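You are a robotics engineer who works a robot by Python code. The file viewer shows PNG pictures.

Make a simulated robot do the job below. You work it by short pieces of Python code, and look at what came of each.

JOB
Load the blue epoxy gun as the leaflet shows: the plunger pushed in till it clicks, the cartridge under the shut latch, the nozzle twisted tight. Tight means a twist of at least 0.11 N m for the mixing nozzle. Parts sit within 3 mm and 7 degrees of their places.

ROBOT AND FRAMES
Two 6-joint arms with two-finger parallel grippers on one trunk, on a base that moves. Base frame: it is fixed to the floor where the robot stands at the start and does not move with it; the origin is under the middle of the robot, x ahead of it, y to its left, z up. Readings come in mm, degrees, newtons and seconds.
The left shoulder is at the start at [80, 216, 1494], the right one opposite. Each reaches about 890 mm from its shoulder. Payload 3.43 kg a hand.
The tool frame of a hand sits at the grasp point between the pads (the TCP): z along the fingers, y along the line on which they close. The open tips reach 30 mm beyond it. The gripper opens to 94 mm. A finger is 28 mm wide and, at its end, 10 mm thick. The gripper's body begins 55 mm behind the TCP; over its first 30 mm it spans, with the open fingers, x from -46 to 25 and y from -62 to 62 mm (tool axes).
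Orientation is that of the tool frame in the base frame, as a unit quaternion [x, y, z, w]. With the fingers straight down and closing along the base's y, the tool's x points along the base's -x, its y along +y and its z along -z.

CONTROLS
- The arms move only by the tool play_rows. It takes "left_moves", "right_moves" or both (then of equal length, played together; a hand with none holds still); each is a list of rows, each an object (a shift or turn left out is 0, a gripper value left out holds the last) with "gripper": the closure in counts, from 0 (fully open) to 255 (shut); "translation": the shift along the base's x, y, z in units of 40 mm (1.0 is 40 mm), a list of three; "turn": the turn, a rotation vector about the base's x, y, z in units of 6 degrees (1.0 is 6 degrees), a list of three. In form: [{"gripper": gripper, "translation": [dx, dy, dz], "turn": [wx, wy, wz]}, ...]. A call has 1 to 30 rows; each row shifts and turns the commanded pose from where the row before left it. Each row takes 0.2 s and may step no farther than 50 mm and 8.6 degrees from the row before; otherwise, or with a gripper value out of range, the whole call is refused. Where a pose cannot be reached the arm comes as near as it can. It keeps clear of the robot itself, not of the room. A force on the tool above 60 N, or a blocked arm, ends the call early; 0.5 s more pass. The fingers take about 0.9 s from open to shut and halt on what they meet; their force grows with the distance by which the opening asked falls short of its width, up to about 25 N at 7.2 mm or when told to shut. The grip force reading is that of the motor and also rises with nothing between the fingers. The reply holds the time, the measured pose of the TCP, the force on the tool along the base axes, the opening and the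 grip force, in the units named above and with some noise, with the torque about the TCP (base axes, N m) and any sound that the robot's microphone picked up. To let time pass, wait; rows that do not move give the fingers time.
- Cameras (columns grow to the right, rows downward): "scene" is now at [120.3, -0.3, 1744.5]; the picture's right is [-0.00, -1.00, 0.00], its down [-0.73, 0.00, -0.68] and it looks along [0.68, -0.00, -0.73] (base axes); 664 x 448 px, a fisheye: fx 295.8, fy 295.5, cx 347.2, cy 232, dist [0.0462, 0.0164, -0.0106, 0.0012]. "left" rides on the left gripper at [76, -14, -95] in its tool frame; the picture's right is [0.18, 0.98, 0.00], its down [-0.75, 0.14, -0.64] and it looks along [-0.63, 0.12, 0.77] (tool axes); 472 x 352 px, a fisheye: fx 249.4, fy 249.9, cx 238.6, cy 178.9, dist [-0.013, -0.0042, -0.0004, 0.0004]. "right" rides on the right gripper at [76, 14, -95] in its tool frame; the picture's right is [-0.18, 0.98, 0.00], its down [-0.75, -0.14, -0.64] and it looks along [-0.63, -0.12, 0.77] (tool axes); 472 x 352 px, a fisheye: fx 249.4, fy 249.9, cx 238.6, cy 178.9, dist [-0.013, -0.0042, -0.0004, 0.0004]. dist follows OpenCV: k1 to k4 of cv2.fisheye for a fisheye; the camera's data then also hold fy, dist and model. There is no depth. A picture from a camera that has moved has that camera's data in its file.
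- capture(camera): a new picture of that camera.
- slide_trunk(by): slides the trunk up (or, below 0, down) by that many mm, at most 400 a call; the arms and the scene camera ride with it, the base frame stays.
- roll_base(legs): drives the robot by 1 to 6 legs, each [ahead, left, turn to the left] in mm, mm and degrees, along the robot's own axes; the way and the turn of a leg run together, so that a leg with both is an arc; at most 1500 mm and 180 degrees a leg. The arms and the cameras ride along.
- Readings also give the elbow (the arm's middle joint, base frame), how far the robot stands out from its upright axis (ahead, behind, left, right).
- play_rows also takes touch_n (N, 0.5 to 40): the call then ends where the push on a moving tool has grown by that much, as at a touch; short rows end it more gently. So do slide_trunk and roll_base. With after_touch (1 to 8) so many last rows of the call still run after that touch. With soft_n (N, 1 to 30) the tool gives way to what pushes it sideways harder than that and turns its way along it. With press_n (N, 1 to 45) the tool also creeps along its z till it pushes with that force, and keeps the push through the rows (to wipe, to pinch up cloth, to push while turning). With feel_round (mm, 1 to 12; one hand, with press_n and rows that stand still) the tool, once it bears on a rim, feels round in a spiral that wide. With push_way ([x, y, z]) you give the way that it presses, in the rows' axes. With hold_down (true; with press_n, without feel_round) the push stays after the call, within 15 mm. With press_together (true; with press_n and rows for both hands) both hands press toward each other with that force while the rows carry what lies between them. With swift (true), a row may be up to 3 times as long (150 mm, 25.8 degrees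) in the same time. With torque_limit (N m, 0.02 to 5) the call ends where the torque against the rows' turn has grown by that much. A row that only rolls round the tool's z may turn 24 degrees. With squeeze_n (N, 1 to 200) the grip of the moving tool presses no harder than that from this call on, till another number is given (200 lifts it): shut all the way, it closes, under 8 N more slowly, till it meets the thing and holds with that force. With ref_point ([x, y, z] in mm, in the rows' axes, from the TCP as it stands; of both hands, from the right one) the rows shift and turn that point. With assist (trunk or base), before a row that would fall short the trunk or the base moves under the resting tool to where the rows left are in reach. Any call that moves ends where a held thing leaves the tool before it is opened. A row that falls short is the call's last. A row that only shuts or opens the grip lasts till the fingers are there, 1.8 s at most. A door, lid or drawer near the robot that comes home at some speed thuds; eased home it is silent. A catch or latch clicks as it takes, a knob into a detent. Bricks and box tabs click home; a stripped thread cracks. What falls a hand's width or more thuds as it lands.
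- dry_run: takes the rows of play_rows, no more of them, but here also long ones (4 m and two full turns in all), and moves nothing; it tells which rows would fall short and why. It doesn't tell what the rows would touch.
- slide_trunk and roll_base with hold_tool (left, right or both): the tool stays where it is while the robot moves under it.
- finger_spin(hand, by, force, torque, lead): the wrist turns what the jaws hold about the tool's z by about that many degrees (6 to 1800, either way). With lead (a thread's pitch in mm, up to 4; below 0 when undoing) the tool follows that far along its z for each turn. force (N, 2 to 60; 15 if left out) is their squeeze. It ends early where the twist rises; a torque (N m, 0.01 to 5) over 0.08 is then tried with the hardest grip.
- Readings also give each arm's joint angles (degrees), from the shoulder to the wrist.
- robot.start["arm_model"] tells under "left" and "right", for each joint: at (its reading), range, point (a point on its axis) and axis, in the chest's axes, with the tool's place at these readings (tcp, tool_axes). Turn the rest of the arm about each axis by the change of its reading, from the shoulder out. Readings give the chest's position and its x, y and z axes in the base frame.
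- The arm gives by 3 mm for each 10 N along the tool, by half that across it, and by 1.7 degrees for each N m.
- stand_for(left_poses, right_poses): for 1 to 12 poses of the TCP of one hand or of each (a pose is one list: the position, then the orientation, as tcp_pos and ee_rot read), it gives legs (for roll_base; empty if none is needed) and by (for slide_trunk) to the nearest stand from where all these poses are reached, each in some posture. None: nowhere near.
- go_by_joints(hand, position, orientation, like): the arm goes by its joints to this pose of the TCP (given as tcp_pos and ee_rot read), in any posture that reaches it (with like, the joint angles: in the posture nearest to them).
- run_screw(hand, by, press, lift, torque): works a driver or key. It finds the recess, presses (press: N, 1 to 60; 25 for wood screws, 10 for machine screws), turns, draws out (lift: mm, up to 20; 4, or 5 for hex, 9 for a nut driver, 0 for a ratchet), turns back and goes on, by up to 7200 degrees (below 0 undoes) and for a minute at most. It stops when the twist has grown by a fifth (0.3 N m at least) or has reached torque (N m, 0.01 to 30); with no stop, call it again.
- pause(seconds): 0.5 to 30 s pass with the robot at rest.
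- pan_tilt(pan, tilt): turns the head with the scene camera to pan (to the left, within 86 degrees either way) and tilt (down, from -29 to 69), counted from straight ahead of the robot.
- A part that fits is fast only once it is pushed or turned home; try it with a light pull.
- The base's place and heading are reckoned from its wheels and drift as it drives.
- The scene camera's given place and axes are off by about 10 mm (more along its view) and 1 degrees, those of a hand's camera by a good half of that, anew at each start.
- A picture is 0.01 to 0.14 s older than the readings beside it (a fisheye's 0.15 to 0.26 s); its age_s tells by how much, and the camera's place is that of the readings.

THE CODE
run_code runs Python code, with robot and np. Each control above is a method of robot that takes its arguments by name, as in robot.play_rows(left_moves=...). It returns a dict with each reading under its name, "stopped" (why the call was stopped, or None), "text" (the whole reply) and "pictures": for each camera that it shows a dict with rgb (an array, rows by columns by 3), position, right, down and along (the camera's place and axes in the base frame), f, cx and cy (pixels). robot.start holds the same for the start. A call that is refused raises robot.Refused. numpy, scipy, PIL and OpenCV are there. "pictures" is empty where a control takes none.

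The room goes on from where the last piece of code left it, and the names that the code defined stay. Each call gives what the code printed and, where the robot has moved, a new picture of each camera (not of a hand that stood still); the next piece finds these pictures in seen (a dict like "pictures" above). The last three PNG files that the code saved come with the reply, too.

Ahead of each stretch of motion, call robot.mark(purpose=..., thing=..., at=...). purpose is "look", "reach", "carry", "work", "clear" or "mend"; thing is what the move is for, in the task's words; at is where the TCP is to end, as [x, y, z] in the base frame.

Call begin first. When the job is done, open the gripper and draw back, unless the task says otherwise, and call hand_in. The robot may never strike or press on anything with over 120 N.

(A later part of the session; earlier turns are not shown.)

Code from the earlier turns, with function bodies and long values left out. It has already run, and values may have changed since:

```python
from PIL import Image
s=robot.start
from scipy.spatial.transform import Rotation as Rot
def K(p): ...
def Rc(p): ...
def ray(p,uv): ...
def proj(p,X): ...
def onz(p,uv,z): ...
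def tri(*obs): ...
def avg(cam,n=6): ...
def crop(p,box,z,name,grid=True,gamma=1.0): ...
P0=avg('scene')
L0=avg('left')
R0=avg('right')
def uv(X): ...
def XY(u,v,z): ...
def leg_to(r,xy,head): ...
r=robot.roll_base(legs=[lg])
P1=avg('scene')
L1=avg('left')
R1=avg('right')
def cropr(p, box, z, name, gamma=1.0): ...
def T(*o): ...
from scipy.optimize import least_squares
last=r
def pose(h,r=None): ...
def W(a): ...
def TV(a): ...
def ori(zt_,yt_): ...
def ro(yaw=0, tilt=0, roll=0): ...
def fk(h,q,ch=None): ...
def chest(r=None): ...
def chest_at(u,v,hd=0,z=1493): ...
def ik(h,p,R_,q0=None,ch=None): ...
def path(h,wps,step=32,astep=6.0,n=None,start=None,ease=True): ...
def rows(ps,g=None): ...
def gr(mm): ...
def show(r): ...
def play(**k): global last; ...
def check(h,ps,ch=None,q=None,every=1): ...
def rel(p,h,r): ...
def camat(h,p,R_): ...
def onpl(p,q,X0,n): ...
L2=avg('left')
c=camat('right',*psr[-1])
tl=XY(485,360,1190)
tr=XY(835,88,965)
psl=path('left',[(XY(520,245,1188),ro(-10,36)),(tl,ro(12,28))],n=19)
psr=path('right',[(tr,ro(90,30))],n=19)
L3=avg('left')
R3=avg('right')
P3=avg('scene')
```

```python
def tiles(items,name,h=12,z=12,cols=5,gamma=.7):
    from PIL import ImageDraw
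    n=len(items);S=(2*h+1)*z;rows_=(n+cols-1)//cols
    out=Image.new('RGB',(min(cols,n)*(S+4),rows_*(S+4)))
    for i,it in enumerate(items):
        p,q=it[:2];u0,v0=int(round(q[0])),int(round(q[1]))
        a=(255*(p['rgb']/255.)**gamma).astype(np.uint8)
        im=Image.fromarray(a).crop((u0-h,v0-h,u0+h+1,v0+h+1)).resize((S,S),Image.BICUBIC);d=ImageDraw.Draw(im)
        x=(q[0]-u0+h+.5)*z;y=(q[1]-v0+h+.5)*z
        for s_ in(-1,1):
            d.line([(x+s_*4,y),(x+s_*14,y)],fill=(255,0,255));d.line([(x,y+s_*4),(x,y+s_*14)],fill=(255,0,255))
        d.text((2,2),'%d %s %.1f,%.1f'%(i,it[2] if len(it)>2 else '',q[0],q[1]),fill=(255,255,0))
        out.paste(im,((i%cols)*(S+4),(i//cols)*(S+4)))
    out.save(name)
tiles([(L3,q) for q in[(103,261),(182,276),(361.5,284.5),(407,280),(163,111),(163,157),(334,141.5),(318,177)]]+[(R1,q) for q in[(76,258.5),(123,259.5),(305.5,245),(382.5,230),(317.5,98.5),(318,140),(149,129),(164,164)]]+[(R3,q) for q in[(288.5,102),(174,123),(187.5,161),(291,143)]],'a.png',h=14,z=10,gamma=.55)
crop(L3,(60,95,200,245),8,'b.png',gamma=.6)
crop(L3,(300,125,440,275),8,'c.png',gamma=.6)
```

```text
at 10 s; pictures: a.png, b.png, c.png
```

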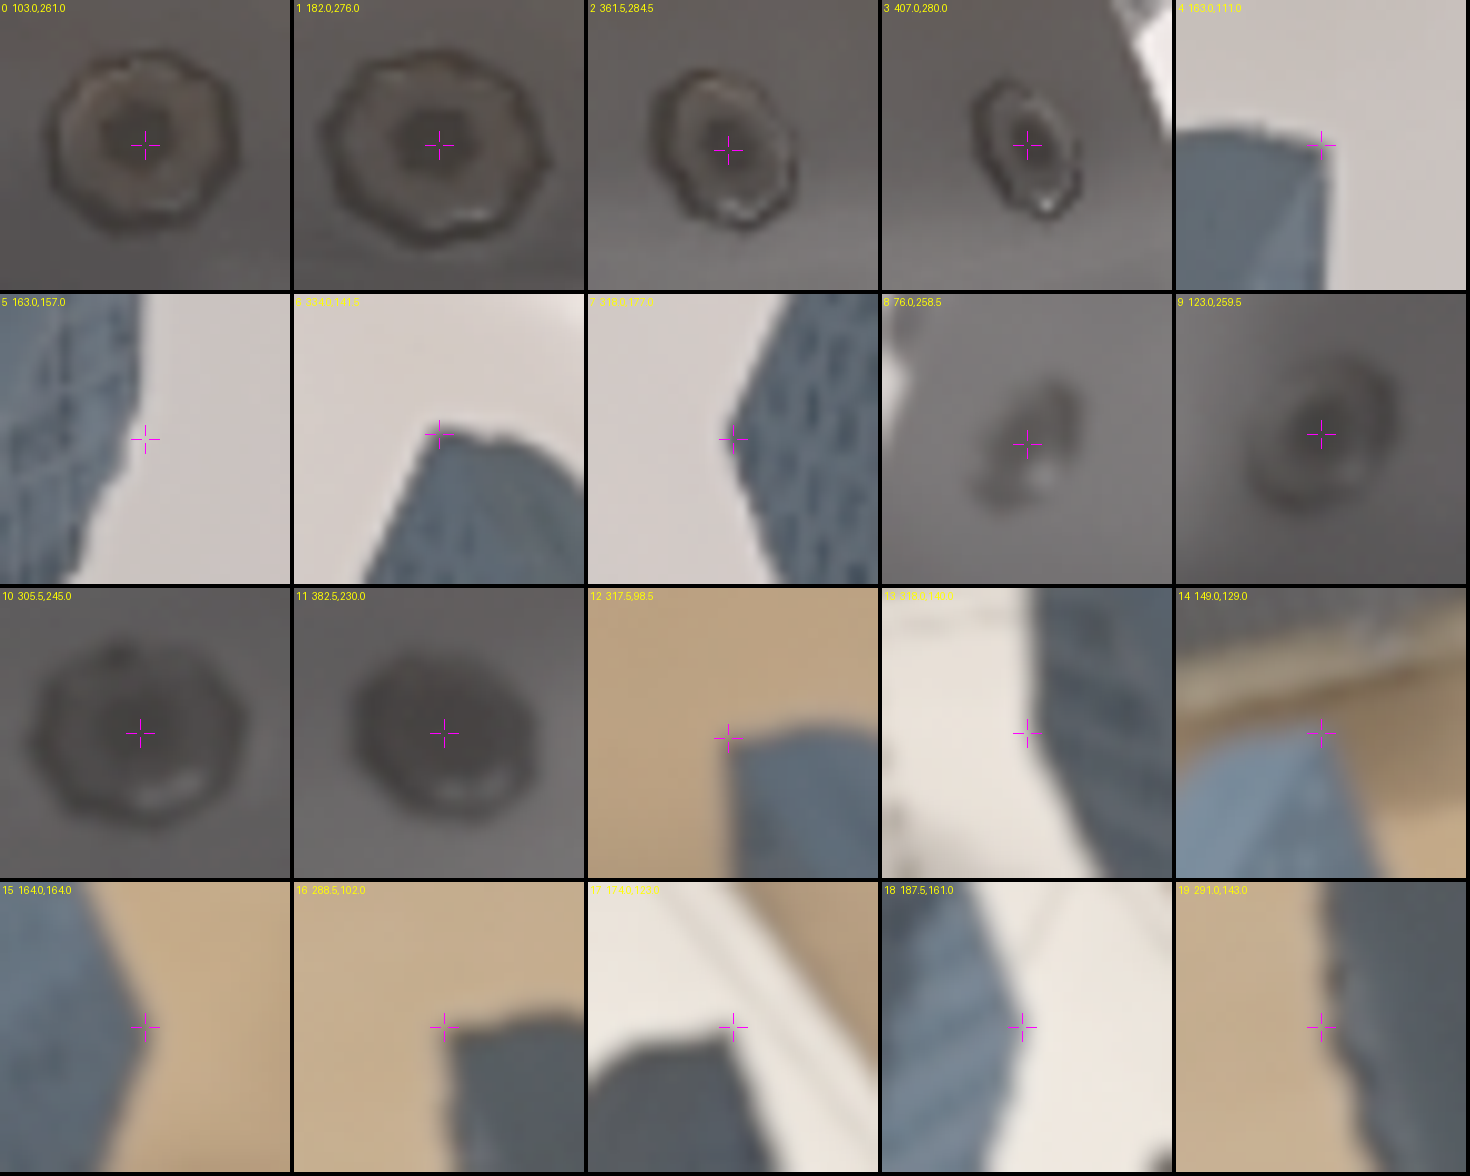

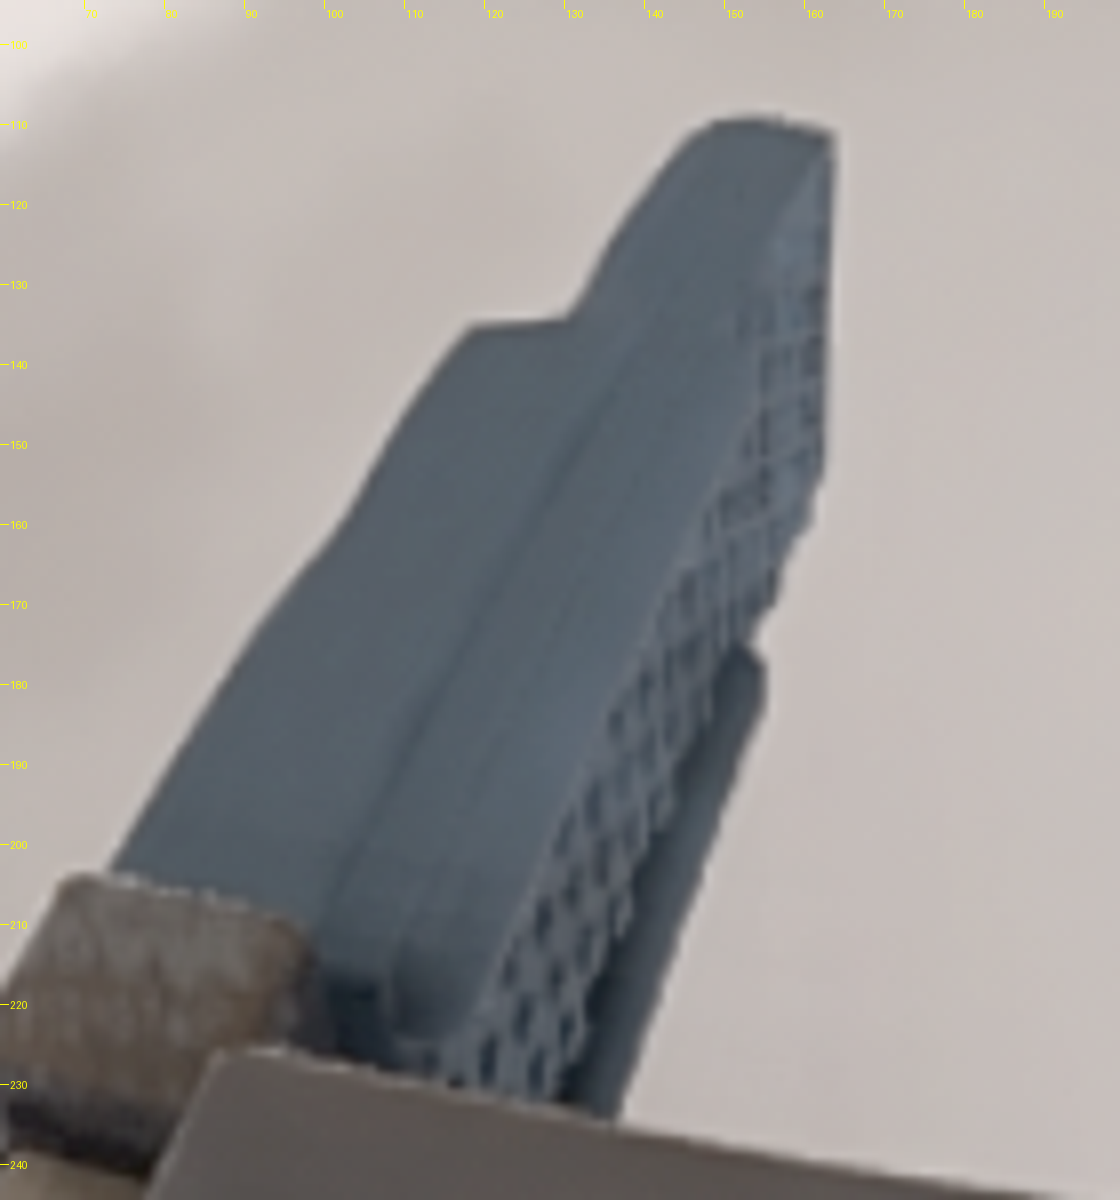

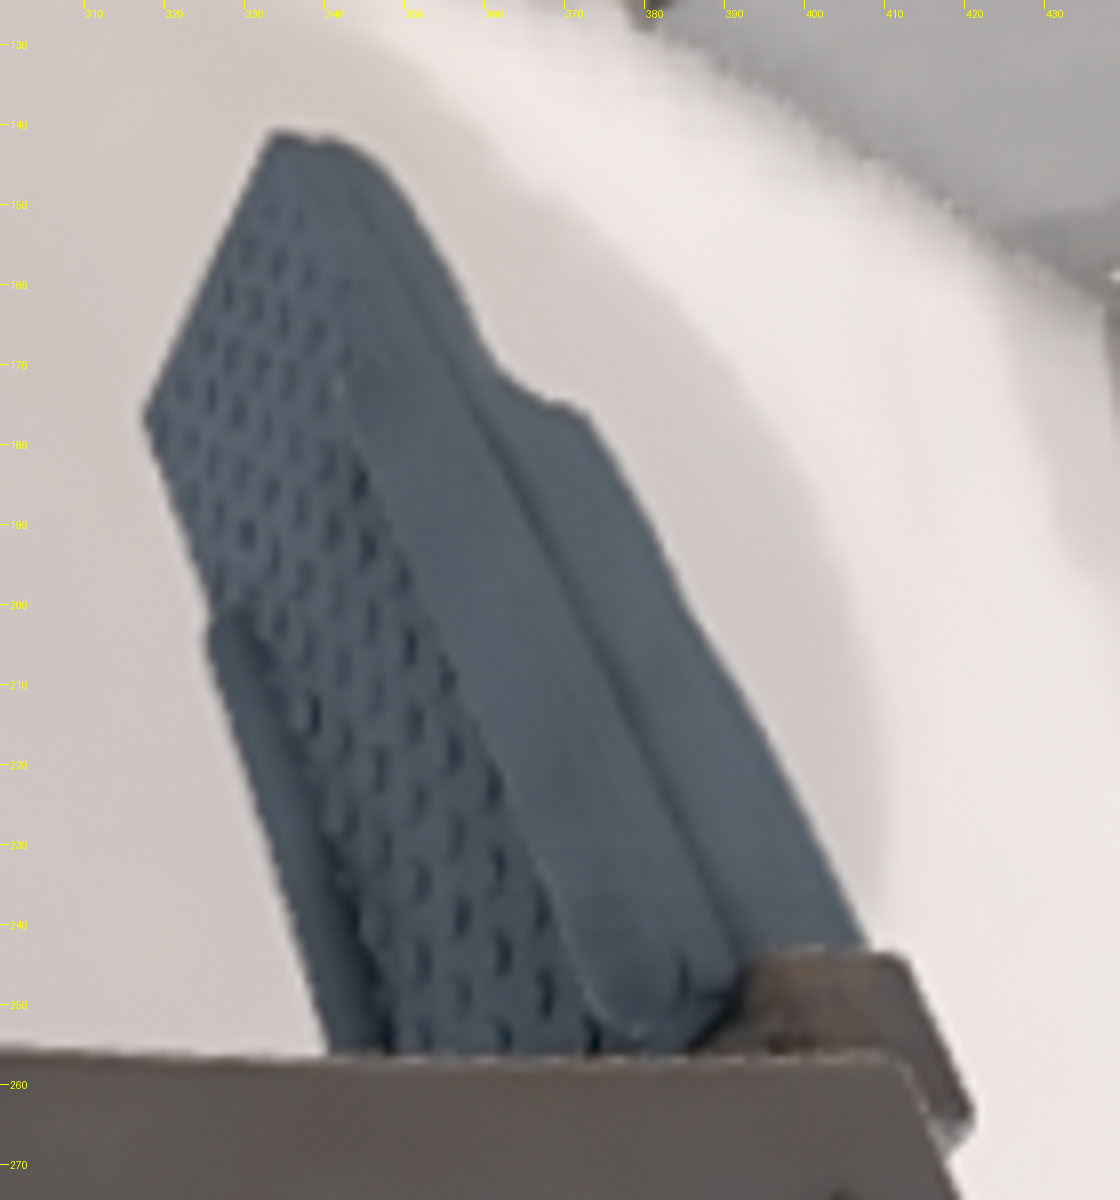

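```python
import copy
from scipy.sparse import lil_matrix
VIEWS={}
def addview(n,p,cam,stand): VIEWS[n]=dict(p=p,cam=cam,stand=stand)
for n,p,cam,st in[('P0',P0,'scene',0),('L0',L0,'left',0),('R0',R0,'right',0),('P1',P1,'scene',1),('L1',L1,'left',1),('R1',R1,'right',1),('L2',L2,'left',1),('L3',L3,'left',1),('R3',R3,'right',1),('P3',P3,'scene',1)]: addview(n,p,cam,st)
CAL={k:np.zeros(6) for k in('scene','left','right')}
STD={0:np.zeros(3),1:np.zeros(3)};REF=1
def corr(p,c,sd=None,dv=None):
    q=dict(p);R_=Rc(p);pos=p['position']+R_@c[:3];R_=R_@Rot.from_rotvec(np.radians(c[3:])).as_matrix()
    if dv is not None:
        pos=pos+dv[:3];R_=Rot.from_rotvec(np.radians(dv[3:])).as_matrix()@R_
    if sd is not None:
        Q=Rot.from_rotvec([0,0,np.radians(sd[2])]).as_matrix();o=np.array([800,-200,0.])
        pos=Q@(pos-o)+o+[sd[0],sd[1],0];R_=Q@R_
    q['position']=pos;q['right'],q['down'],q['along']=R_.T;return q
def C(n):
    v=VIEWS[n];return corr(v['p'],CAL[v['cam']],STD[v['stand']],v.get('dv'))
def toolcam(h):
    q=dict(L1 if h=='left' else R1)
    if h=='left': pos=np.array([76,-14,-95.]) 
    else: pos=np.array([76,14,-95.])
    q['position']=pos;q['right'],q['down'],q['along']=NOM[h].T;return q
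# nominal mount from several readings
def meanrel(h,lst):
    a=[rel(p,h,r_) for p,r_ in lst];return np.mean([x[0] for x in a],0),Rot.from_matrix(np.array([x[1] for x in a])).mean().as_matrix()
caps={h:[robot.capture(camera=h) for i in range(6)] for h in('left','right')}
NOM={};NP={}
for h in caps:
    print(list(caps[h][0].keys())[:8])
    NP[h],NOM[h]=meanrel(h,[(c['pictures'][h],c if h+'_tcp_pos' in c else last) for c in caps[h]]);print(NP[h],np.round(NOM[h],4).tolist())
    print([c['pictures'][h]['position'] for c in caps[h]])
    print([c.get(h+'_tcp_pos') for c in caps[h]])
for h,op in(('left',93.6),('right',94)):
    print(h,[proj(toolcam(h),[x,y*op/2,30]) for y in(-1,1) for x in(14,-14)])
```

```text
['stopped', 'text', 'taken', 'pictures']
[ 75.  -12.2 -94.8] [[0.1839, -0.7543, -0.6302], [0.9829, 0.1417, 0.1173], [0.0008, -0.6411, 0.7675]]
[array([ 826.6, -198.2, 1237.1]), array([ 826.6, -198.2, 1237.1]), array([ 826.6, -198.2, 1237.1]), array([ 826.6, -198.2, 1237.1]), array([ 826.6, -198.2, 1237.1]), array([ 826.6, -198.2, 1237.1])]
[None, None, None, None, None, None]
['stopped', 'text', 'taken', 'pictures']
[ 76.9  11.6 -94.6] [[-0.1854, -0.7535, -0.6308], [0.9827, -0.1419, -0.1193], [0.0003, -0.642, 0.7667]]
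[array([ 855.7, -659.6, 1008.3]), array([ 855.7, -659.6, 1008.3]), array([ 855.7, -659.6, 1008.3]), array([ 855.7, -659.6, 1008.3]), array([ 855.7, -659.6, 1008.3]), array([ 855.7, -659.6, 1008.3])]
[None, None, None, None, None, None]
left [array([160.8, 110.8]), array([160.2, 151.6]), array([319.7, 137.4]), array([304.5, 173.4])]
right [array([157.7, 137.2]), array([172.8, 173.1]), array([317.2, 110.5]), array([317.8, 151.3])]
at 10 s; pictures: none, as the robot has not moved
```

```python
for h in('left','right'): print(h,last['pictures'][h]['position'],rel(last['pictures'][h],h,last)[0],rel(s['pictures'][h],h,s)[0],rel(r['pictures'][h],h,r)[0])
NOM={'left':np.array([[0.1843,-0.754,-0.6305],[0.9829,0.1414,0.1182],[0,-0.6415,0.7671]]),'right':np.array([[-0.1843,-0.754,-0.6305],[0.9829,-0.1414,-0.1182],[0,-0.6415,0.7671]])}
NOM={h:Rot.from_matrix(m).as_matrix() for h,m in NOM.items()}
OBS={}  # name -> {view:uv}
OBS['bl']={'P0':(371,284.5),'L0':(45,100.5),'P1':(311,309),'L1':(166,45),'R1':(445.5,112),'P3':(311,309)}
OBS['tl']={'P0':(353,207),'L0':(20,294),'P1':(306.5,225),'L2':(424,168),'L3':(413,72)}
OBS['tr']={'P0':(447.5,175),'P1':(439.5,224.5),'L2':(77.5,155.5),'R3':(29,330)}
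OBS['br']={'P0':(455,243),'R1':(187.5,145.5),'R3':(141,67),'P3':(430.3,306.3)}
OBS['x12']={'L1':(14,249),'L2':(316.5,128.5)}
OBS['shelf1']={'L1':(43,176),'L2':(337,46.5)}
OBS['base1']={'L1':(56,146),'L2':(338,11)}
OBS['plf']={'R1':(197,108),'R3':(209.3,84.5),'P3':(425,319.5)}
OBS['scr1']={'R1':(143.4,86.6),'R3':(240.5,21),'P3':(443.4,331)}
OBS['scr2']={'R1':(154.5,118.5),'R3':(184,33)}
OBS['gb_rn']={'P0':(330,242),'L1':(184,194),'P1':(303.5,251.5)}
OBS['gb_rf']={'P0':(323,232.5),'L1':(183,219),'P1':(304.5,238.5),'L0':(148,225)}
OBS['latch_f']={'P0':(333,194.6),'P1':(311,205.3),'L3':(309.3,112)}
OBS['c3']={'P0':(451,170.5),'P1':(485,222)}
OBS['c2']={'P0':(533,248),'P1':(528,351)}
FING=[('left',(14,-46.8,30),(163.7,110.7)),('left',(-14,-46.8,30),(162.3,153.5)),('left',(14,46.8,30),(333.3,140.5)),('left',(-14,46.8,30),(317.3,176.7)),
('right',(14,47,30),(317.3,98.5)),('right',(-14,47,30),(318.5,140.5)),('right',(14,-47,30),(149,128)),('right',(-14,-47,30),(164.6,164.3)),
('right',(14,31,30),(288.5,101.8)),('right',(14,-31,30),(173.5,123)),('right',(-14,-31,30),(187.8,161))]
SCR=[('left',0,-1,(102.8,260.8)),('left',1,-1,(181.7,276.3)),('left',1,1,(361.2,284.4)),('left',0,1,(407,280.3)),('right',0,-1,(76,258.6)),('right',1,-1,(123.2,259.5)),('right',1,1,(305.5,245.2)),('right',0,1,(382.4,230.3))]
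PTS={}
def BA(verbose=True,sv=(0.7,0.1)):
    names=[n for n in OBS if len(OBS[n])>=2];vn=list(VIEWS);stn=[k for k in STD if k!=REF]
    for n in names:
        if n not in PTS: PTS[n]=tri(*[(C(v),q) for v,q in OBS[n].items()])[0]
    x0=np.r_[CAL['scene'],CAL['left'],CAL['right'],GP,np.ravel([STD[k] for k in stn]),np.ravel([VIEWS[v].get('dv',np.zeros(6)) for v in vn]),np.ravel([PTS[n] for n in names])]
    byv={v:([i for i,n in enumerate(names) if v in OBS[n]],np.array([OBS[n][v] for n in names if v in OBS[n]],float)) for v in vn}
    def unpack(x):
        cal={'scene':x[:6],'left':x[6:12],'right':x[12:18]};gp=x[18:25];o=25
        sd={REF:np.zeros(3)}
        for k in stn: sd[k]=x[o:o+3];o+=3
        dv=x[o:o+6*len(vn)].reshape(-1,6);o+=6*len(vn)
        return cal,gp,sd,dv,x[o:].reshape(-1,3)
    def f(x,parts=False):
        cal,gp,sd,dv,X=unpack(x);res=[];pr={}
        for j,v in enumerate(vn):
            ii,q=byv[v]
            if len(ii):
                w=VIEWS[v];e=proj(corr(w['p'],cal[w['cam']],sd[w['stand']],dv[j]),X[ii])-q;pr[v]=e
                e=e/.5;res.append((e/(1+(e/3)**2)**.25).ravel())
        tc={h:corr(toolcam(h),cal[h]) for h in('left','right')}
        ef=np.array([proj(tc[h],[np.sign(P_[0])*gp[0],P_[1]+np.sign(P_[1])*gp[2],gp[1]])-q for h,P_,q in FING])
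        es=np.array([proj(tc[h],[gp[3],sg*gp[5+k],gp[4]])-q for h,k,sg,q in SCR])
        res+=[ef.ravel()/.6,es.ravel()/.6,(gp[:3]-[14,30,0])/[1,.7,.7],(gp[3:5]-[25,-65])/[3,10]]
        res+=[cal['scene']/[7,7,12,.7,.7,.7],cal['left']/[4,4,6,.5,.5,.5],cal['right']/[4,4,6,.5,.5,.5]]
        res+=[sd[k]/[10,10,1] for k in stn]+[(dv/np.repeat(sv,3)).ravel()]
        if parts: return pr,ef,es
        return np.concatenate(res)
    o=least_squares(f,x0,x_scale='jac',max_nfev=40)
    cal,gp,sd,dv,X=unpack(o.x)
    for k in cal: CAL[k]=cal[k].copy()
    GP[:]=gp;STD.update(sd)
    for j,v in enumerate(vn): VIEWS[v]['dv']=dv[j].copy()
    for i,n in enumerate(names): PTS[n]=X[i].copy()
    pr,ef,es=f(o.x,True)
    cov=np.linalg.pinv(o.jac.T@o.jac);sg=np.sqrt(np.diag(cov))
    if verbose:
        print('cost',round(o.cost,1))
        for i,k in enumerate(CAL): print(k,np.round(CAL[k],2).tolist(),'sd',np.round(sg[6*i:6*i+6],2).tolist())
        print('GP',GP,'STD',{k:np.round(v,2).tolist() for k,v in STD.items()})
        print('fing',np.round(np.abs(ef).max(),2),'scr',np.round(np.abs(es).max(),2))
        for v in pr:
            bad=[(names[i],np.round(e,1).tolist()) for i,e in zip(byv[v][0],pr[v]) if np.abs(e).max()>1.3]
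            print(v,len(pr[v]),round(float(np.sqrt((pr[v]**2).mean())),2),np.round(VIEWS[v]['dv'],2).tolist(),bad)
    return dict(zip(names,sg[len(sg)-3*len(names):].reshape(-1,3)))
GP=np.array([14,30,0,25,-65,45,25.])
sg=BA()
for n in PTS: print(n,uv(PTS[n]),sg[n])
```

```text
Traceback (most recent call last):
  File "code16", line 2, in <module>
    for h in('left','right'): print(h,last['pictures'][h]['position'],rel(last['pictures'][h],h,last)[0],rel(s['pictures'][h],h,s)[0],rel(r['pictures'][h],h,r)[0])
                                      ~~~~~~~~~~~~~~~~^^^
KeyError: 'left'
at 10 s; pictures: none, as the robot has not moved
```

```python
NOM={'left':np.array([[0.1843,-0.754,-0.6305],[0.9829,0.1414,0.1182],[0,-0.6415,0.7671]]),'right':np.array([[-0.1843,-0.754,-0.6305],[0.9829,-0.1414,-0.1182],[0,-0.6415,0.7671]])}
NOM={h:Rot.from_matrix(m).as_matrix() for h,m in NOM.items()}
OBS={}  # name -> {view:uv}
OBS['bl']={'P0':(371,284.5),'L0':(45,100.5),'P1':(311,309),'L1':(166,45),'R1':(445.5,112),'P3':(311,309)}
OBS['tl']={'P0':(353,207),'L0':(20,294),'P1':(306.5,225),'L2':(424,168),'L3':(413,72)}
OBS['tr']={'P0':(447.5,175),'P1':(439.5,224.5),'L2':(77.5,155.5),'R3':(29,330)}
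OBS['br']={'P0':(455,243),'R1':(187.5,145.5),'R3':(141,67),'P3':(430.3,306.3)}
OBS['x12']={'L1':(14,249),'L2':(316.5,128.5)}
OBS['shelf1']={'L1':(43,176),'L2':(337,46.5)}
OBS['base1']={'L1':(56,146),'L2':(338,11)}
OBS['plf']={'R1':(197,108),'R3':(209.3,84.5),'P3':(425,319.5)}
OBS['scr1']={'R1':(143.4,86.6),'R3':(240.5,21),'P3':(443.4,331)}
OBS['scr2']={'R1':(154.5,118.5),'R3':(184,33)}
OBS['gb_rn']={'P0':(330,242),'L1':(184,194),'P1':(303.5,251.5)}
OBS['gb_rf']={'P0':(323,232.5),'L1':(183,219),'P1':(304.5,238.5),'L0':(148,225)}
OBS['latch_f']={'P0':(333,194.6),'P1':(311,205.3),'L3':(309.3,112)}
OBS['c3']={'P0':(451,170.5),'P1':(485,222)}
OBS['c2']={'P0':(533,248),'P1':(528,351)}
FING=[('left',(14,-46.8,30),(163.7,110.7)),('left',(-14,-46.8,30),(162.3,153.5)),('left',(14,46.8,30),(333.3,140.5)),('left',(-14,46.8,30),(317.3,176.7)),
('right',(14,47,30),(317.3,98.5)),('right',(-14,47,30),(318.5,140.5)),('right',(14,-47,30),(149,128)),('right',(-14,-47,30),(164.6,164.3)),
('right',(14,31,30),(288.5,101.8)),('right',(14,-31,30),(173.5,123)),('right',(-14,-31,30),(187.8,161))]
SCR=[('left',0,-1,(102.8,260.8)),('left',1,-1,(181.7,276.3)),('left',1,1,(361.2,284.4)),('left',0,1,(407,280.3)),('right',0,-1,(76,258.6)),('right',1,-1,(123.2,259.5)),('right',1,1,(305.5,245.2)),('right',0,1,(382.4,230.3))]
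PTS={}
def BA(verbose=True,sv=(0.7,0.1)):
    names=[n for n in OBS if len(OBS[n])>=2];vn=list(VIEWS);stn=[k for k in STD if k!=REF]
    for n in names:
        if n not in PTS: PTS[n]=tri(*[(C(v),q) for v,q in OBS[n].items()])[0]
    x0=np.r_[CAL['scene'],CAL['left'],CAL['right'],GP,np.ravel([STD[k] for k in stn]),np.ravel([VIEWS[v].get('dv',np.zeros(6)) for v in vn]),np.ravel([PTS[n] for n in names])]
    byv={v:([i for i,n in enumerate(names) if v in OBS[n]],np.array([OBS[n][v] for n in names if v in OBS[n]],float)) for v in vn}
    def unpack(x):
        cal={'scene':x[:6],'left':x[6:12],'right':x[12:18]};gp=x[18:25];o=25
        sd={REF:np.zeros(3)}
        for k in stn: sd[k]=x[o:o+3];o+=3
        dv=x[o:o+6*len(vn)].reshape(-1,6);o+=6*len(vn)
        return cal,gp,sd,dv,x[o:].reshape(-1,3)
    def f(x,parts=False):
        cal,gp,sd,dv,X=unpack(x);res=[];pr={}
        for j,v in enumerate(vn):
            ii,q=byv[v]
            if len(ii):
                w=VIEWS[v];e=proj(corr(w['p'],cal[w['cam']],sd[w['stand']],dv[j]),X[ii])-q;pr[v]=e
                e=e/.5;res.append((e/(1+(e/3)**2)**.25).ravel())
        tc={h:corr(toolcam(h),cal[h]) for h in('left','right')}
        ef=np.array([proj(tc[h],[np.sign(P_[0])*gp[0],P_[1]+np.sign(P_[1])*gp[2],gp[1]])-q for h,P_,q in FING])
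        es=np.array([proj(tc[h],[gp[3],sg*gp[5+k],gp[4]])-q for h,k,sg,q in SCR])
        res+=[ef.ravel()/.6,es.ravel()/.6,(gp[:3]-[14,30,0])/[1,.7,.7],(gp[3:5]-[25,-65])/[3,10]]
        res+=[cal['scene']/[7,7,12,.7,.7,.7],cal['left']/[4,4,6,.5,.5,.5],cal['right']/[4,4,6,.5,.5,.5]]
        res+=[sd[k]/[10,10,1] for k in stn]+[(dv/np.repeat(sv,3)).ravel()]
        if parts: return pr,ef,es
        return np.concatenate(res)
    o=least_squares(f,x0,x_scale='jac',max_nfev=40)
    cal,gp,sd,dv,X=unpack(o.x)
    for k in cal: CAL[k]=cal[k].copy()
    GP[:]=gp;STD.update(sd)
    for j,v in enumerate(vn): VIEWS[v]['dv']=dv[j].copy()
    for i,n in enumerate(names): PTS[n]=X[i].copy()
    pr,ef,es=f(o.x,True)
    cov=np.linalg.pinv(o.jac.T@o.jac);sg=np.sqrt(np.diag(cov))
    if verbose:
        print('cost',round(o.cost,1))
        for i,k in enumerate(CAL): print(k,np.round(CAL[k],2).tolist(),'sd',np.round(sg[6*i:6*i+6],2).tolist())
        print('GP',GP,'STD',{k:np.round(v,2).tolist() for k,v in STD.items()})
        print('fing',np.round(np.abs(ef).max(),2),'scr',np.round(np.abs(es).max(),2))
        for v in pr:
            bad=[(names[i],np.round(e,1).tolist()) for i,e in zip(byv[v][0],pr[v]) if np.abs(e).max()>1.3]
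            print(v,len(pr[v]),round(float(np.sqrt((pr[v]**2).mean())),2),np.round(VIEWS[v]['dv'],2).tolist(),bad)
    return dict(zip(names,sg[len(sg)-3*len(names):].reshape(-1,3)))
GP=np.array([14,30,0,25,-65,45,25.])
sg=BA()
for n in PTS: print(n,uv(PTS[n]),sg[n])
```

```text
cost 35.6
scene [1.69, 4.85, -3.42, -0.48, 1.22, -0.07] sd [4.33, 4.45, 3.15, 0.26, 0.24, 0.18]
left [-5.39, -1.41, 5.58, 0.23, 0.03, -0.17] sd [0.4, 0.69, 1.02, 0.22, 0.15, 0.1]
right [3.51, 4.47, 4.28, -0.45, -0.38, 0.1] sd [0.38, 0.69, 1.03, 0.22, 0.15, 0.1]
GP [ 13.8  29.8   1.7  24.6 -65.6  39.8  21.9] STD {0: [-4.23, 8.08, 0.43], 1: [0.0, 0.0, 0.0]}
fing 0.51 scr 0.23
P0 9 0.37 [-0.27, 0.02, -0.11, 0.0, 0.07, -0.01] []
L0 3 0.42 [0.25, 0.02, 0.79, -0.08, -0.07, 0.03] []
P1 8 0.29 [-0.01, 0.09, -0.13, 0.02, 0.05, -0.01] []
L1 6 0.38 [-0.06, -0.11, 0.02, 0.03, -0.01, 0.0] []
R1 5 0.21 [-0.59, -0.22, -0.3, -0.04, 0.06, -0.02] []
L2 5 0.43 [0.1, 0.05, -1.12, -0.01, 0.08, 0.01] []
L3 2 0.14 [-0.04, 0.13, -0.02, -0.0, 0.02, 0.0] []
R3 5 0.2 [0.39, 0.04, 0.65, 0.08, -0.05, -0.03] []
P3 4 0.19 [0.23, -0.01, 0.22, -0.0, -0.12, 0.0] []
bl [373.7 164.6 826.4] [1.2 1.1 1.9]
tl [ 368.   312.6 1086.9] [1.  1.2 1.1]
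tr [ 787.8  326.7 1086.4] [1.3 1.3 1.1]
br [795.1 179.1 829.1] [0.9 1.  1.6]
x12 [ 480.7  308.  1058.9] [1.7 0.9 1.3]
shelf1 [461.7 265.9 990.4] [1.6 0.8 1.6]
base1 [458.6 247.7 959.1] [1.5 0.8 1.8]
plf [763.2 118.3 845.9] [0.8 0.9 1.4]
scr1 [824.7  77.1 838.3] [0.8 1.  1.4]
scr2 [824.9 123.7 837.7] [0.8 1.  1.5]
gb_rn [323.7 414.2 825.9] [4.8 2.3 5.7]
gb_rf [320.7 478.4 829.5] [3.  1.8 3.1]
latch_f [ 363.9  466.8 1028.5] [1.8 2.3 2.4]
c3 [1129.9  594.4  834.8] [13.6  4.8 11.2]
c2 [1138.   -17.7  820. ] [ 7.   6.7 10.2]
at 10 s; pictures: none, as the robot has not moved
```

```python
def TT(**o):
    X,e=tri(*[(C(v),q) for v,q in o.items()]);print(uv(X),[x.tolist() for x in e]);return X
def OZ(v,q,z): return uv(onz(C(v),q,z))
print('near top corner',OZ('R3',(244.5,78),846),OZ('R1',(190.8,82),846),OZ('R1',(190.3,80),836))
print('edges R3',[OZ('R3',q,846) for q in[(176,3),(198,60),(226.5,2),(239,50),(217.5,75),(230,72.5)]])
print('plate',OZ('R3',(252.5,48.5),835),OZ('R3',(189.5,62),835),OZ('R1',(168,75.5),835),OZ('R1',(120,89.5),835),OZ('R1',(135,127.5),835),OZ('R1',(181,117.5),835),OZ('R1',(169.5,72),827))
print('pistons',[OZ('R1',q,841) for q in[(110,98),(112,112.3),(116.5,114.3),(119,128),(105.8,104),(112.3,120)]],[OZ('R1',q,850) for q in[(111.3,104),(117.7,120)]])
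from PIL import ImageDraw
def overlay(v,lines,box,z,name,gamma=.7,rot=False,cam=None):
    c=cam if cam is not None else C(v)
    a=(255*(c['rgb']/255.)**gamma).astype(np.uint8)
    im=Image.fromarray(a).crop(box);im=im.resize((im.width*z,im.height*z),Image.BICUBIC);d=ImageDraw.Draw(im)
    for L in lines:
        col=(255,255,0)
        if isinstance(L,tuple): L,col=L
        L=np.array(L);L=np.vstack([np.linspace(L[i],L[i+1],8) for i in range(len(L)-1)])
        q=(proj(c,L)-box[:2]+.5)*z;d.line([tuple(x) for x in q],fill=col)
    if rot: im=im.rotate(180)
    if name: im.save(name)
    return im
def boxl(F,x0,x1,y0,y1,z0,z1):
    L=[[F(x0,y0,z),F(x1,y0,z),F(x1,y1,z),F(x0,y1,z),F(x0,y0,z)] for z in(z0,z1)]
    return L+[[F(x,y,z0),F(x,y,z1)] for x in(x0,x1) for y in(y0,y1)]
def circ(F,x,y,z,r_): return [F(x,y+r_*np.cos(t),z+r_*np.sin(t)) for t in np.linspace(0,2*np.pi,25)]
def plunger(F,L=120,w=17.5,t=5,pr=9,py=11.5,pl=5):
    return boxl(F,0,L-pl,-w,w,-t,t)+[circ(F,x,y,0,pr) for x in(L-pl,L) for y in(-py,py)]
Fp=lambda x,y,z: XY(763+x,100.5+y,841+z)
overlay('R1',plunger(Fp),(95,60,215,140),12,'a.png',.6)
overlay('R3',plunger(Fp),(150,0,270,100),10,'b.png',.6)
```

```text
near top corner [763.   83.8 846. ] [762.5  83.9 846. ] [764.9  84.1 836. ]
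edges R3 [array([859.5, 117.9, 846. ]), array([798.1, 119.3, 846. ]), array([849.8,  83.7, 846. ]), array([799.9,  83. , 846. ]), array([774. , 107.6, 846. ]), array([774.1,  95.7, 846. ])]
plate [789.5  71.4 835. ] [788.6 130.5 835. ] [790.7  72.5 835. ] [859.7  73.3 835. ] [859.2 132.1 835. ] [790.  131.6 835. ] [790.2  70.3 827. ]
pistons [array([875.2,  78.9, 841. ]), array([880.8,  99.3, 841. ]), array([875.2, 103.8, 841. ]), array([880.2, 124.5, 841. ]), array([885.1,  85.2, 841. ]), array([885.3, 110.3, 841. ])] [array([871. ,  84.9, 850. ]), array([871.1, 109. , 850. ])]
at 10 s; pictures: a.png, b.png
```

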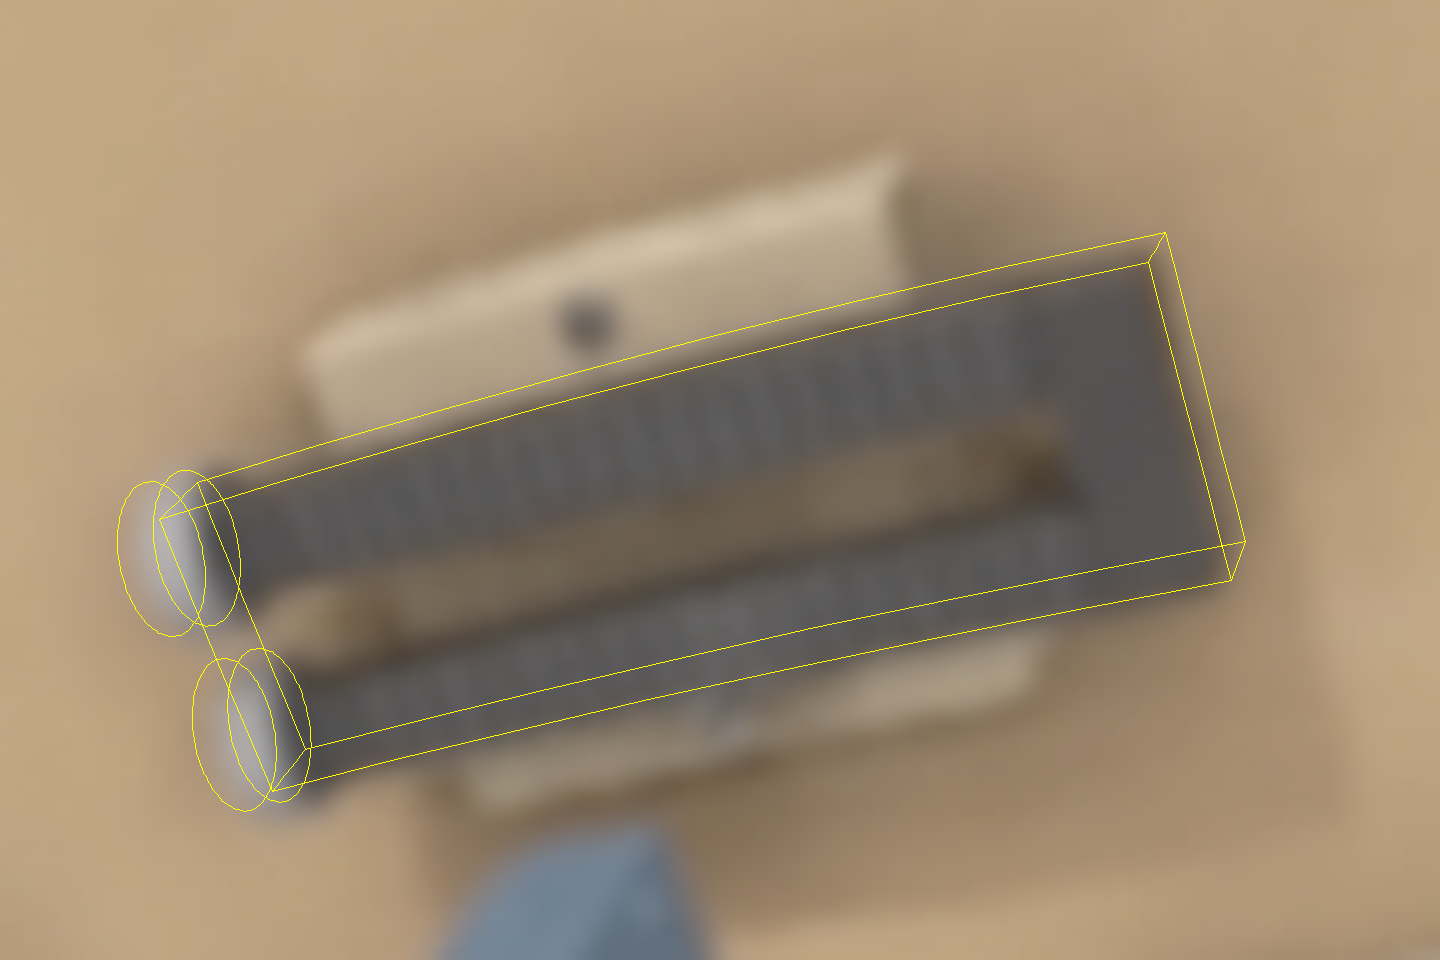

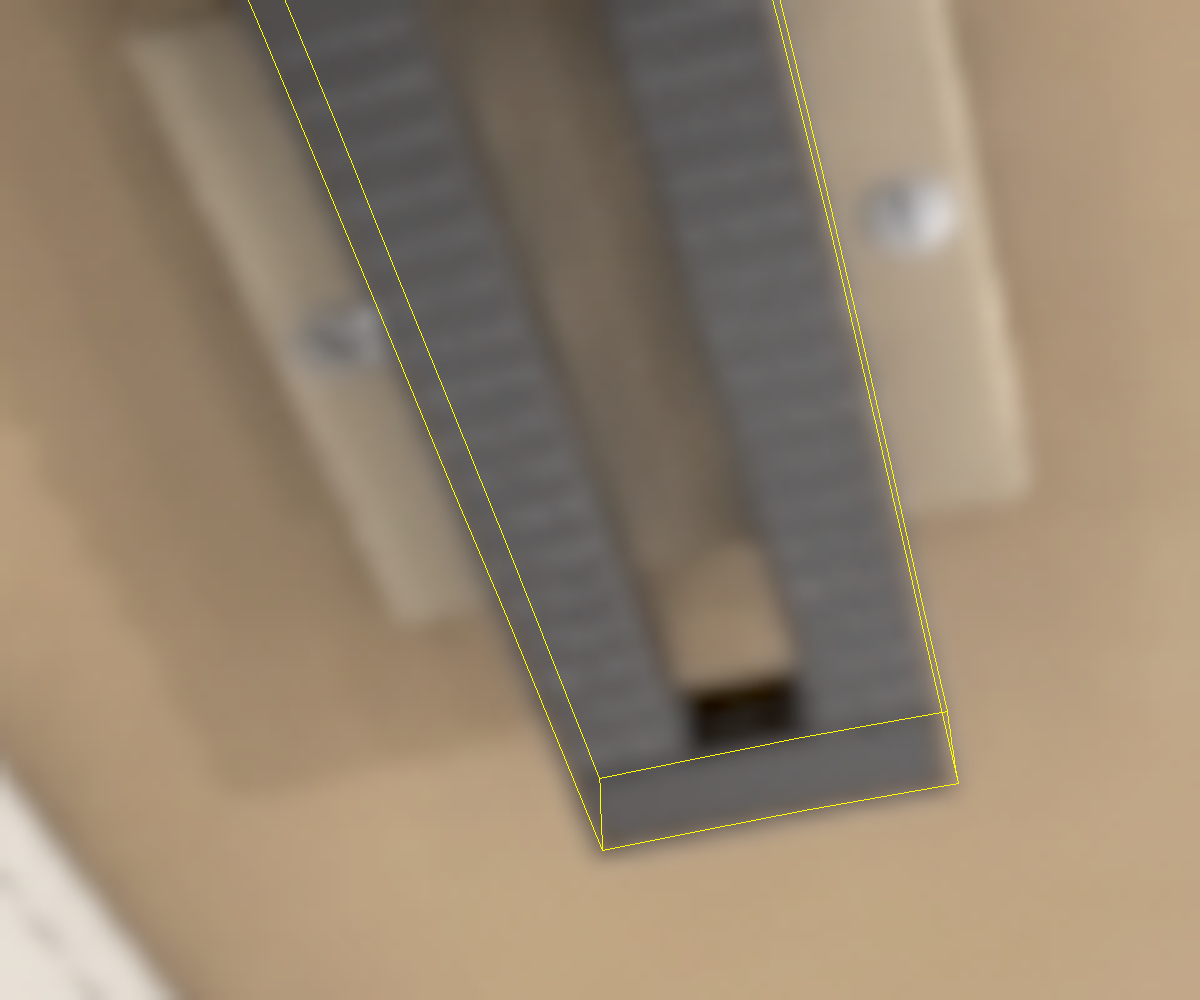

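```python
tr=XY(864,101.3,897)
ps=path('right',[(tr,ro(90.3,10))],step=22,astep=5)
robot.mark(purpose='reach',thing='plunger',at=XY(862,101.3,867).tolist())
play(right_moves=rows(ps,gr(56)))
R4=avg('right');addview('R4',R4,'right',1)
Fp=lambda x,y,z: XY(763+x,101.3+y,841+z)
overlay('R4',plunger(Fp,118,17.8,5,10,12,4),(130,20,330,230),6,'a.png',.6)
crop(R4,(130,20,330,230),6,'b.png',gamma=.6)
```

```text
t 11.1 stopped None
left [ 485.7  359.6 1188.8] z [-0.098, 0.464, -0.881] y [-0.979, -0.204, 0.002] F [ 0.3  0.1 -0.6] T [0.004, 0.009, 0.02] open 93.6 grip 0.1 q [-22.2, 62.8, 0.0, 35.4, -15.2, -74.4, 33.2]
right [864.8 102.  896.8] z [-0.175, 0.005, -0.985] y [0.008, -1.0, -0.007] F [-0.5  0.3 -0.3] T [-0.005, 0.013, 0.0] open 56.0 grip 0.0 q [25.7, 22.2, 0.0, 61.2, 9.3, -87.3, -115.2]
  >> right joints allow a turn about the tool's z of: [280.0, -50.0]
at 11 s; pictures: scene, right, a.png, b.png
```

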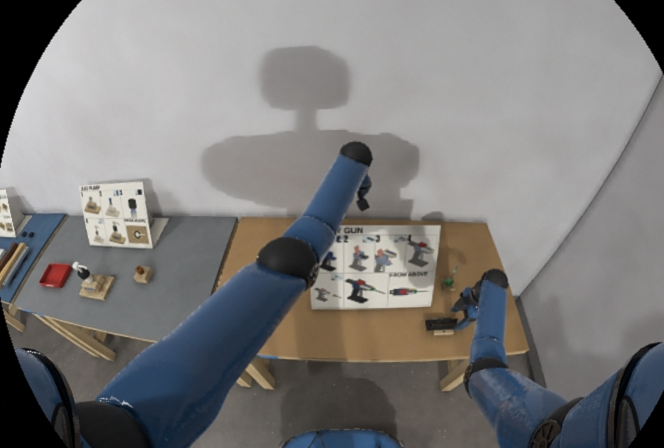

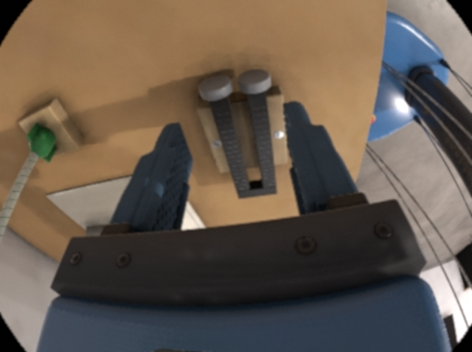

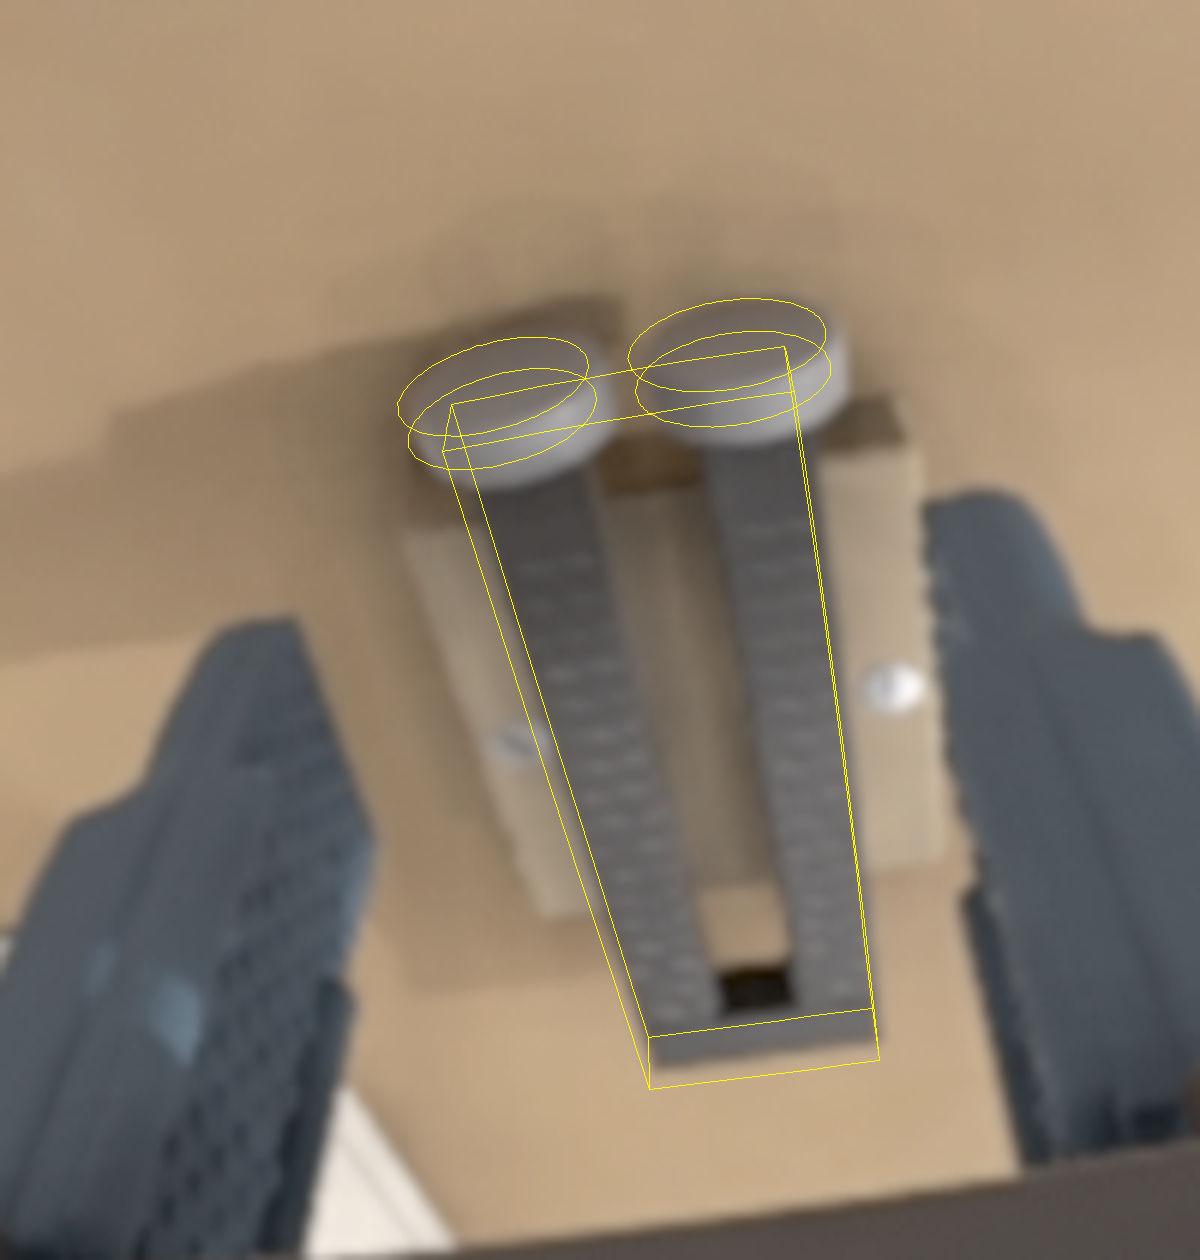

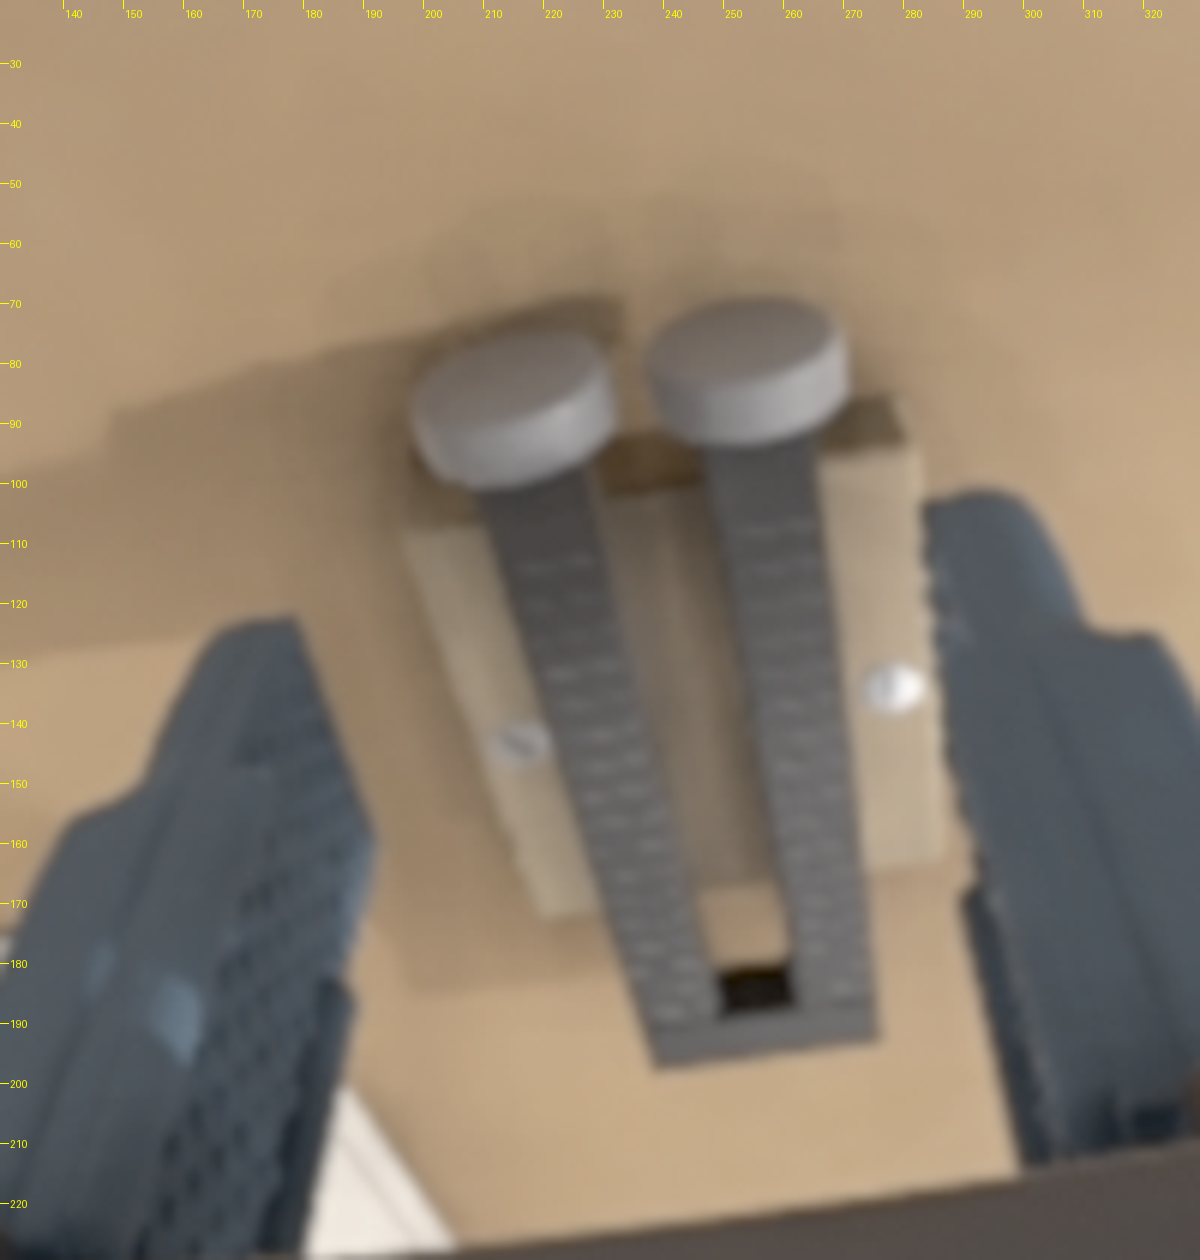

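```python
print(rel(R4,'right',last)[0])
OBS['plf']['R4']=(238.3,198);OBS['pln']={'R1':(190.8,82),'R3':(244.5,78),'R4':(276.3,193)}
OBS['scr1']['R4']=(278.7,134.3);OBS['scr2']['R4']=(216,143.5)
OBS['pt_fl']={'R3':(189.5,62.3),'R4':(219.5,172.5),'R1':(181,117.5)}
OBS['pt_nl']={'R3':(252.7,48.7),'R4':(287,162.5),'R1':(168,75.5)}
OBS['pt_fr']={'R3':(162,4),'R4':(196.3,108.5),'R1':(135,127.5)}
OBS['pt_nr']={'R4':(282,94),'R1':(120,89.5)}
OBS['in_f']={'R3':(218,74.7),'R4':(249.5,188.5)}
OBS['lb_br']={'R3':(32,118.5),'R4':(47,195)}
FING+=[('right',(14,28,30),(283,102.8)),('right',(14,-28,30),(178.8,121.5)),('right',(-14,-28,30),(192.7,160))]
sg=BA()
for n in PTS: print(n,uv(PTS[n]),sg[n])
crop(R4,(0,80,130,250),8,'a.png',gamma=.8)
```

```text
[ 77.   12.8 -94.5]
cost 45.8
scene [1.37, 4.15, -4.52, -0.54, 1.25, -0.08] sd [4.32, 4.44, 3.1, 0.26, 0.24, 0.18]
left [-5.54, -0.73, 4.99, 0.4, 0.07, -0.13] sd [0.39, 0.65, 0.9, 0.21, 0.15, 0.1]
right [3.74, 5.26, 3.69, -0.22, -0.48, 0.1] sd [0.36, 0.64, 0.91, 0.2, 0.14, 0.09]
GP [ 13.8  29.6   1.8  24.2 -66.2  40.1  22. ] STD {0: [-4.2, 7.92, 0.46], 1: [0.0, 0.0, 0.0]}
fing 0.56 scr 0.23
P0 9 0.36 [-0.26, 0.03, -0.12, 0.0, 0.07, -0.0] []
L0 3 0.46 [0.24, 0.01, 0.84, -0.08, -0.08, 0.03] []
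P1 8 0.3 [-0.02, 0.09, -0.12, 0.02, 0.05, -0.01] []
L1 6 0.38 [-0.13, -0.15, -0.06, 0.03, -0.0, -0.0] []
R1 10 0.23 [-0.75, -0.37, -0.14, -0.05, 0.07, -0.03] []
L2 5 0.44 [0.18, 0.09, -1.15, -0.01, 0.08, 0.01] []
L3 2 0.15 [0.01, 0.15, -0.01, -0.0, 0.02, 0.0] []
R3 11 0.22 [0.61, -0.9, 0.05, -0.0, -0.07, -0.02] []
P3 4 0.2 [0.23, -0.03, 0.22, -0.01, -0.12, -0.0] []
R4 10 0.23 [-0.11, 1.08, 0.48, 0.07, 0.0, -0.01] []
bl [373.9 163.7 826.5] [1.1 1.1 1.8]
tl [ 367.8  312.1 1087.2] [0.9 1.1 1.1]
tr [ 788.6  327.  1085.9] [1.2 1.3 1.1]
br [796.3 179.4 827.2] [0.8 1.  1.4]
x12 [ 480.5  307.4 1059.1] [1.7 0.9 1.3]
shelf1 [461.4 265.1 990.9] [1.5 0.8 1.6]
base1 [458.3 246.7 959.8] [1.4 0.8 1.7]
plf [764.  118.4 844.3] [0.6 0.9 1.2]
scr1 [826.2  76.5 836.5] [0.6 0.8 1.2]
scr2 [826.2 124.  836.1] [0.6 0.9 1.3]
gb_rn [323.8 413.9 825.1] [4.8 2.3 5.7]
gb_rf [320.7 477.9 828.8] [3.  1.8 3.1]
latch_f [ 363.8  466.4 1028.3] [1.8 2.3 2.4]
c3 [1131.7  595.3  833.1] [13.7  4.8 11.3]
c2 [1139.7  -18.3  819.2] [ 7.   6.7 10.2]
pln [763.5  83.5 844. ] [0.6 0.8 1.2]
pt_fl [790.6 130.4 834.3] [0.6 0.9 1.2]
pt_nl [791.4  71.1 834.3] [0.7 0.8 1.2]
pt_fr [859.7 130.4 835. ] [0.6 0.9 1.4]
pt_nr [860.4  71.3 835.4] [0.7 0.8 1.3]
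in_f [775.4 106.8 844.2] [1.3 3.8 3.6]
lb_br [791.3 364.  828.5] [ 7.5 10.8  6.9]
at 11 s; pictures: a.png
```

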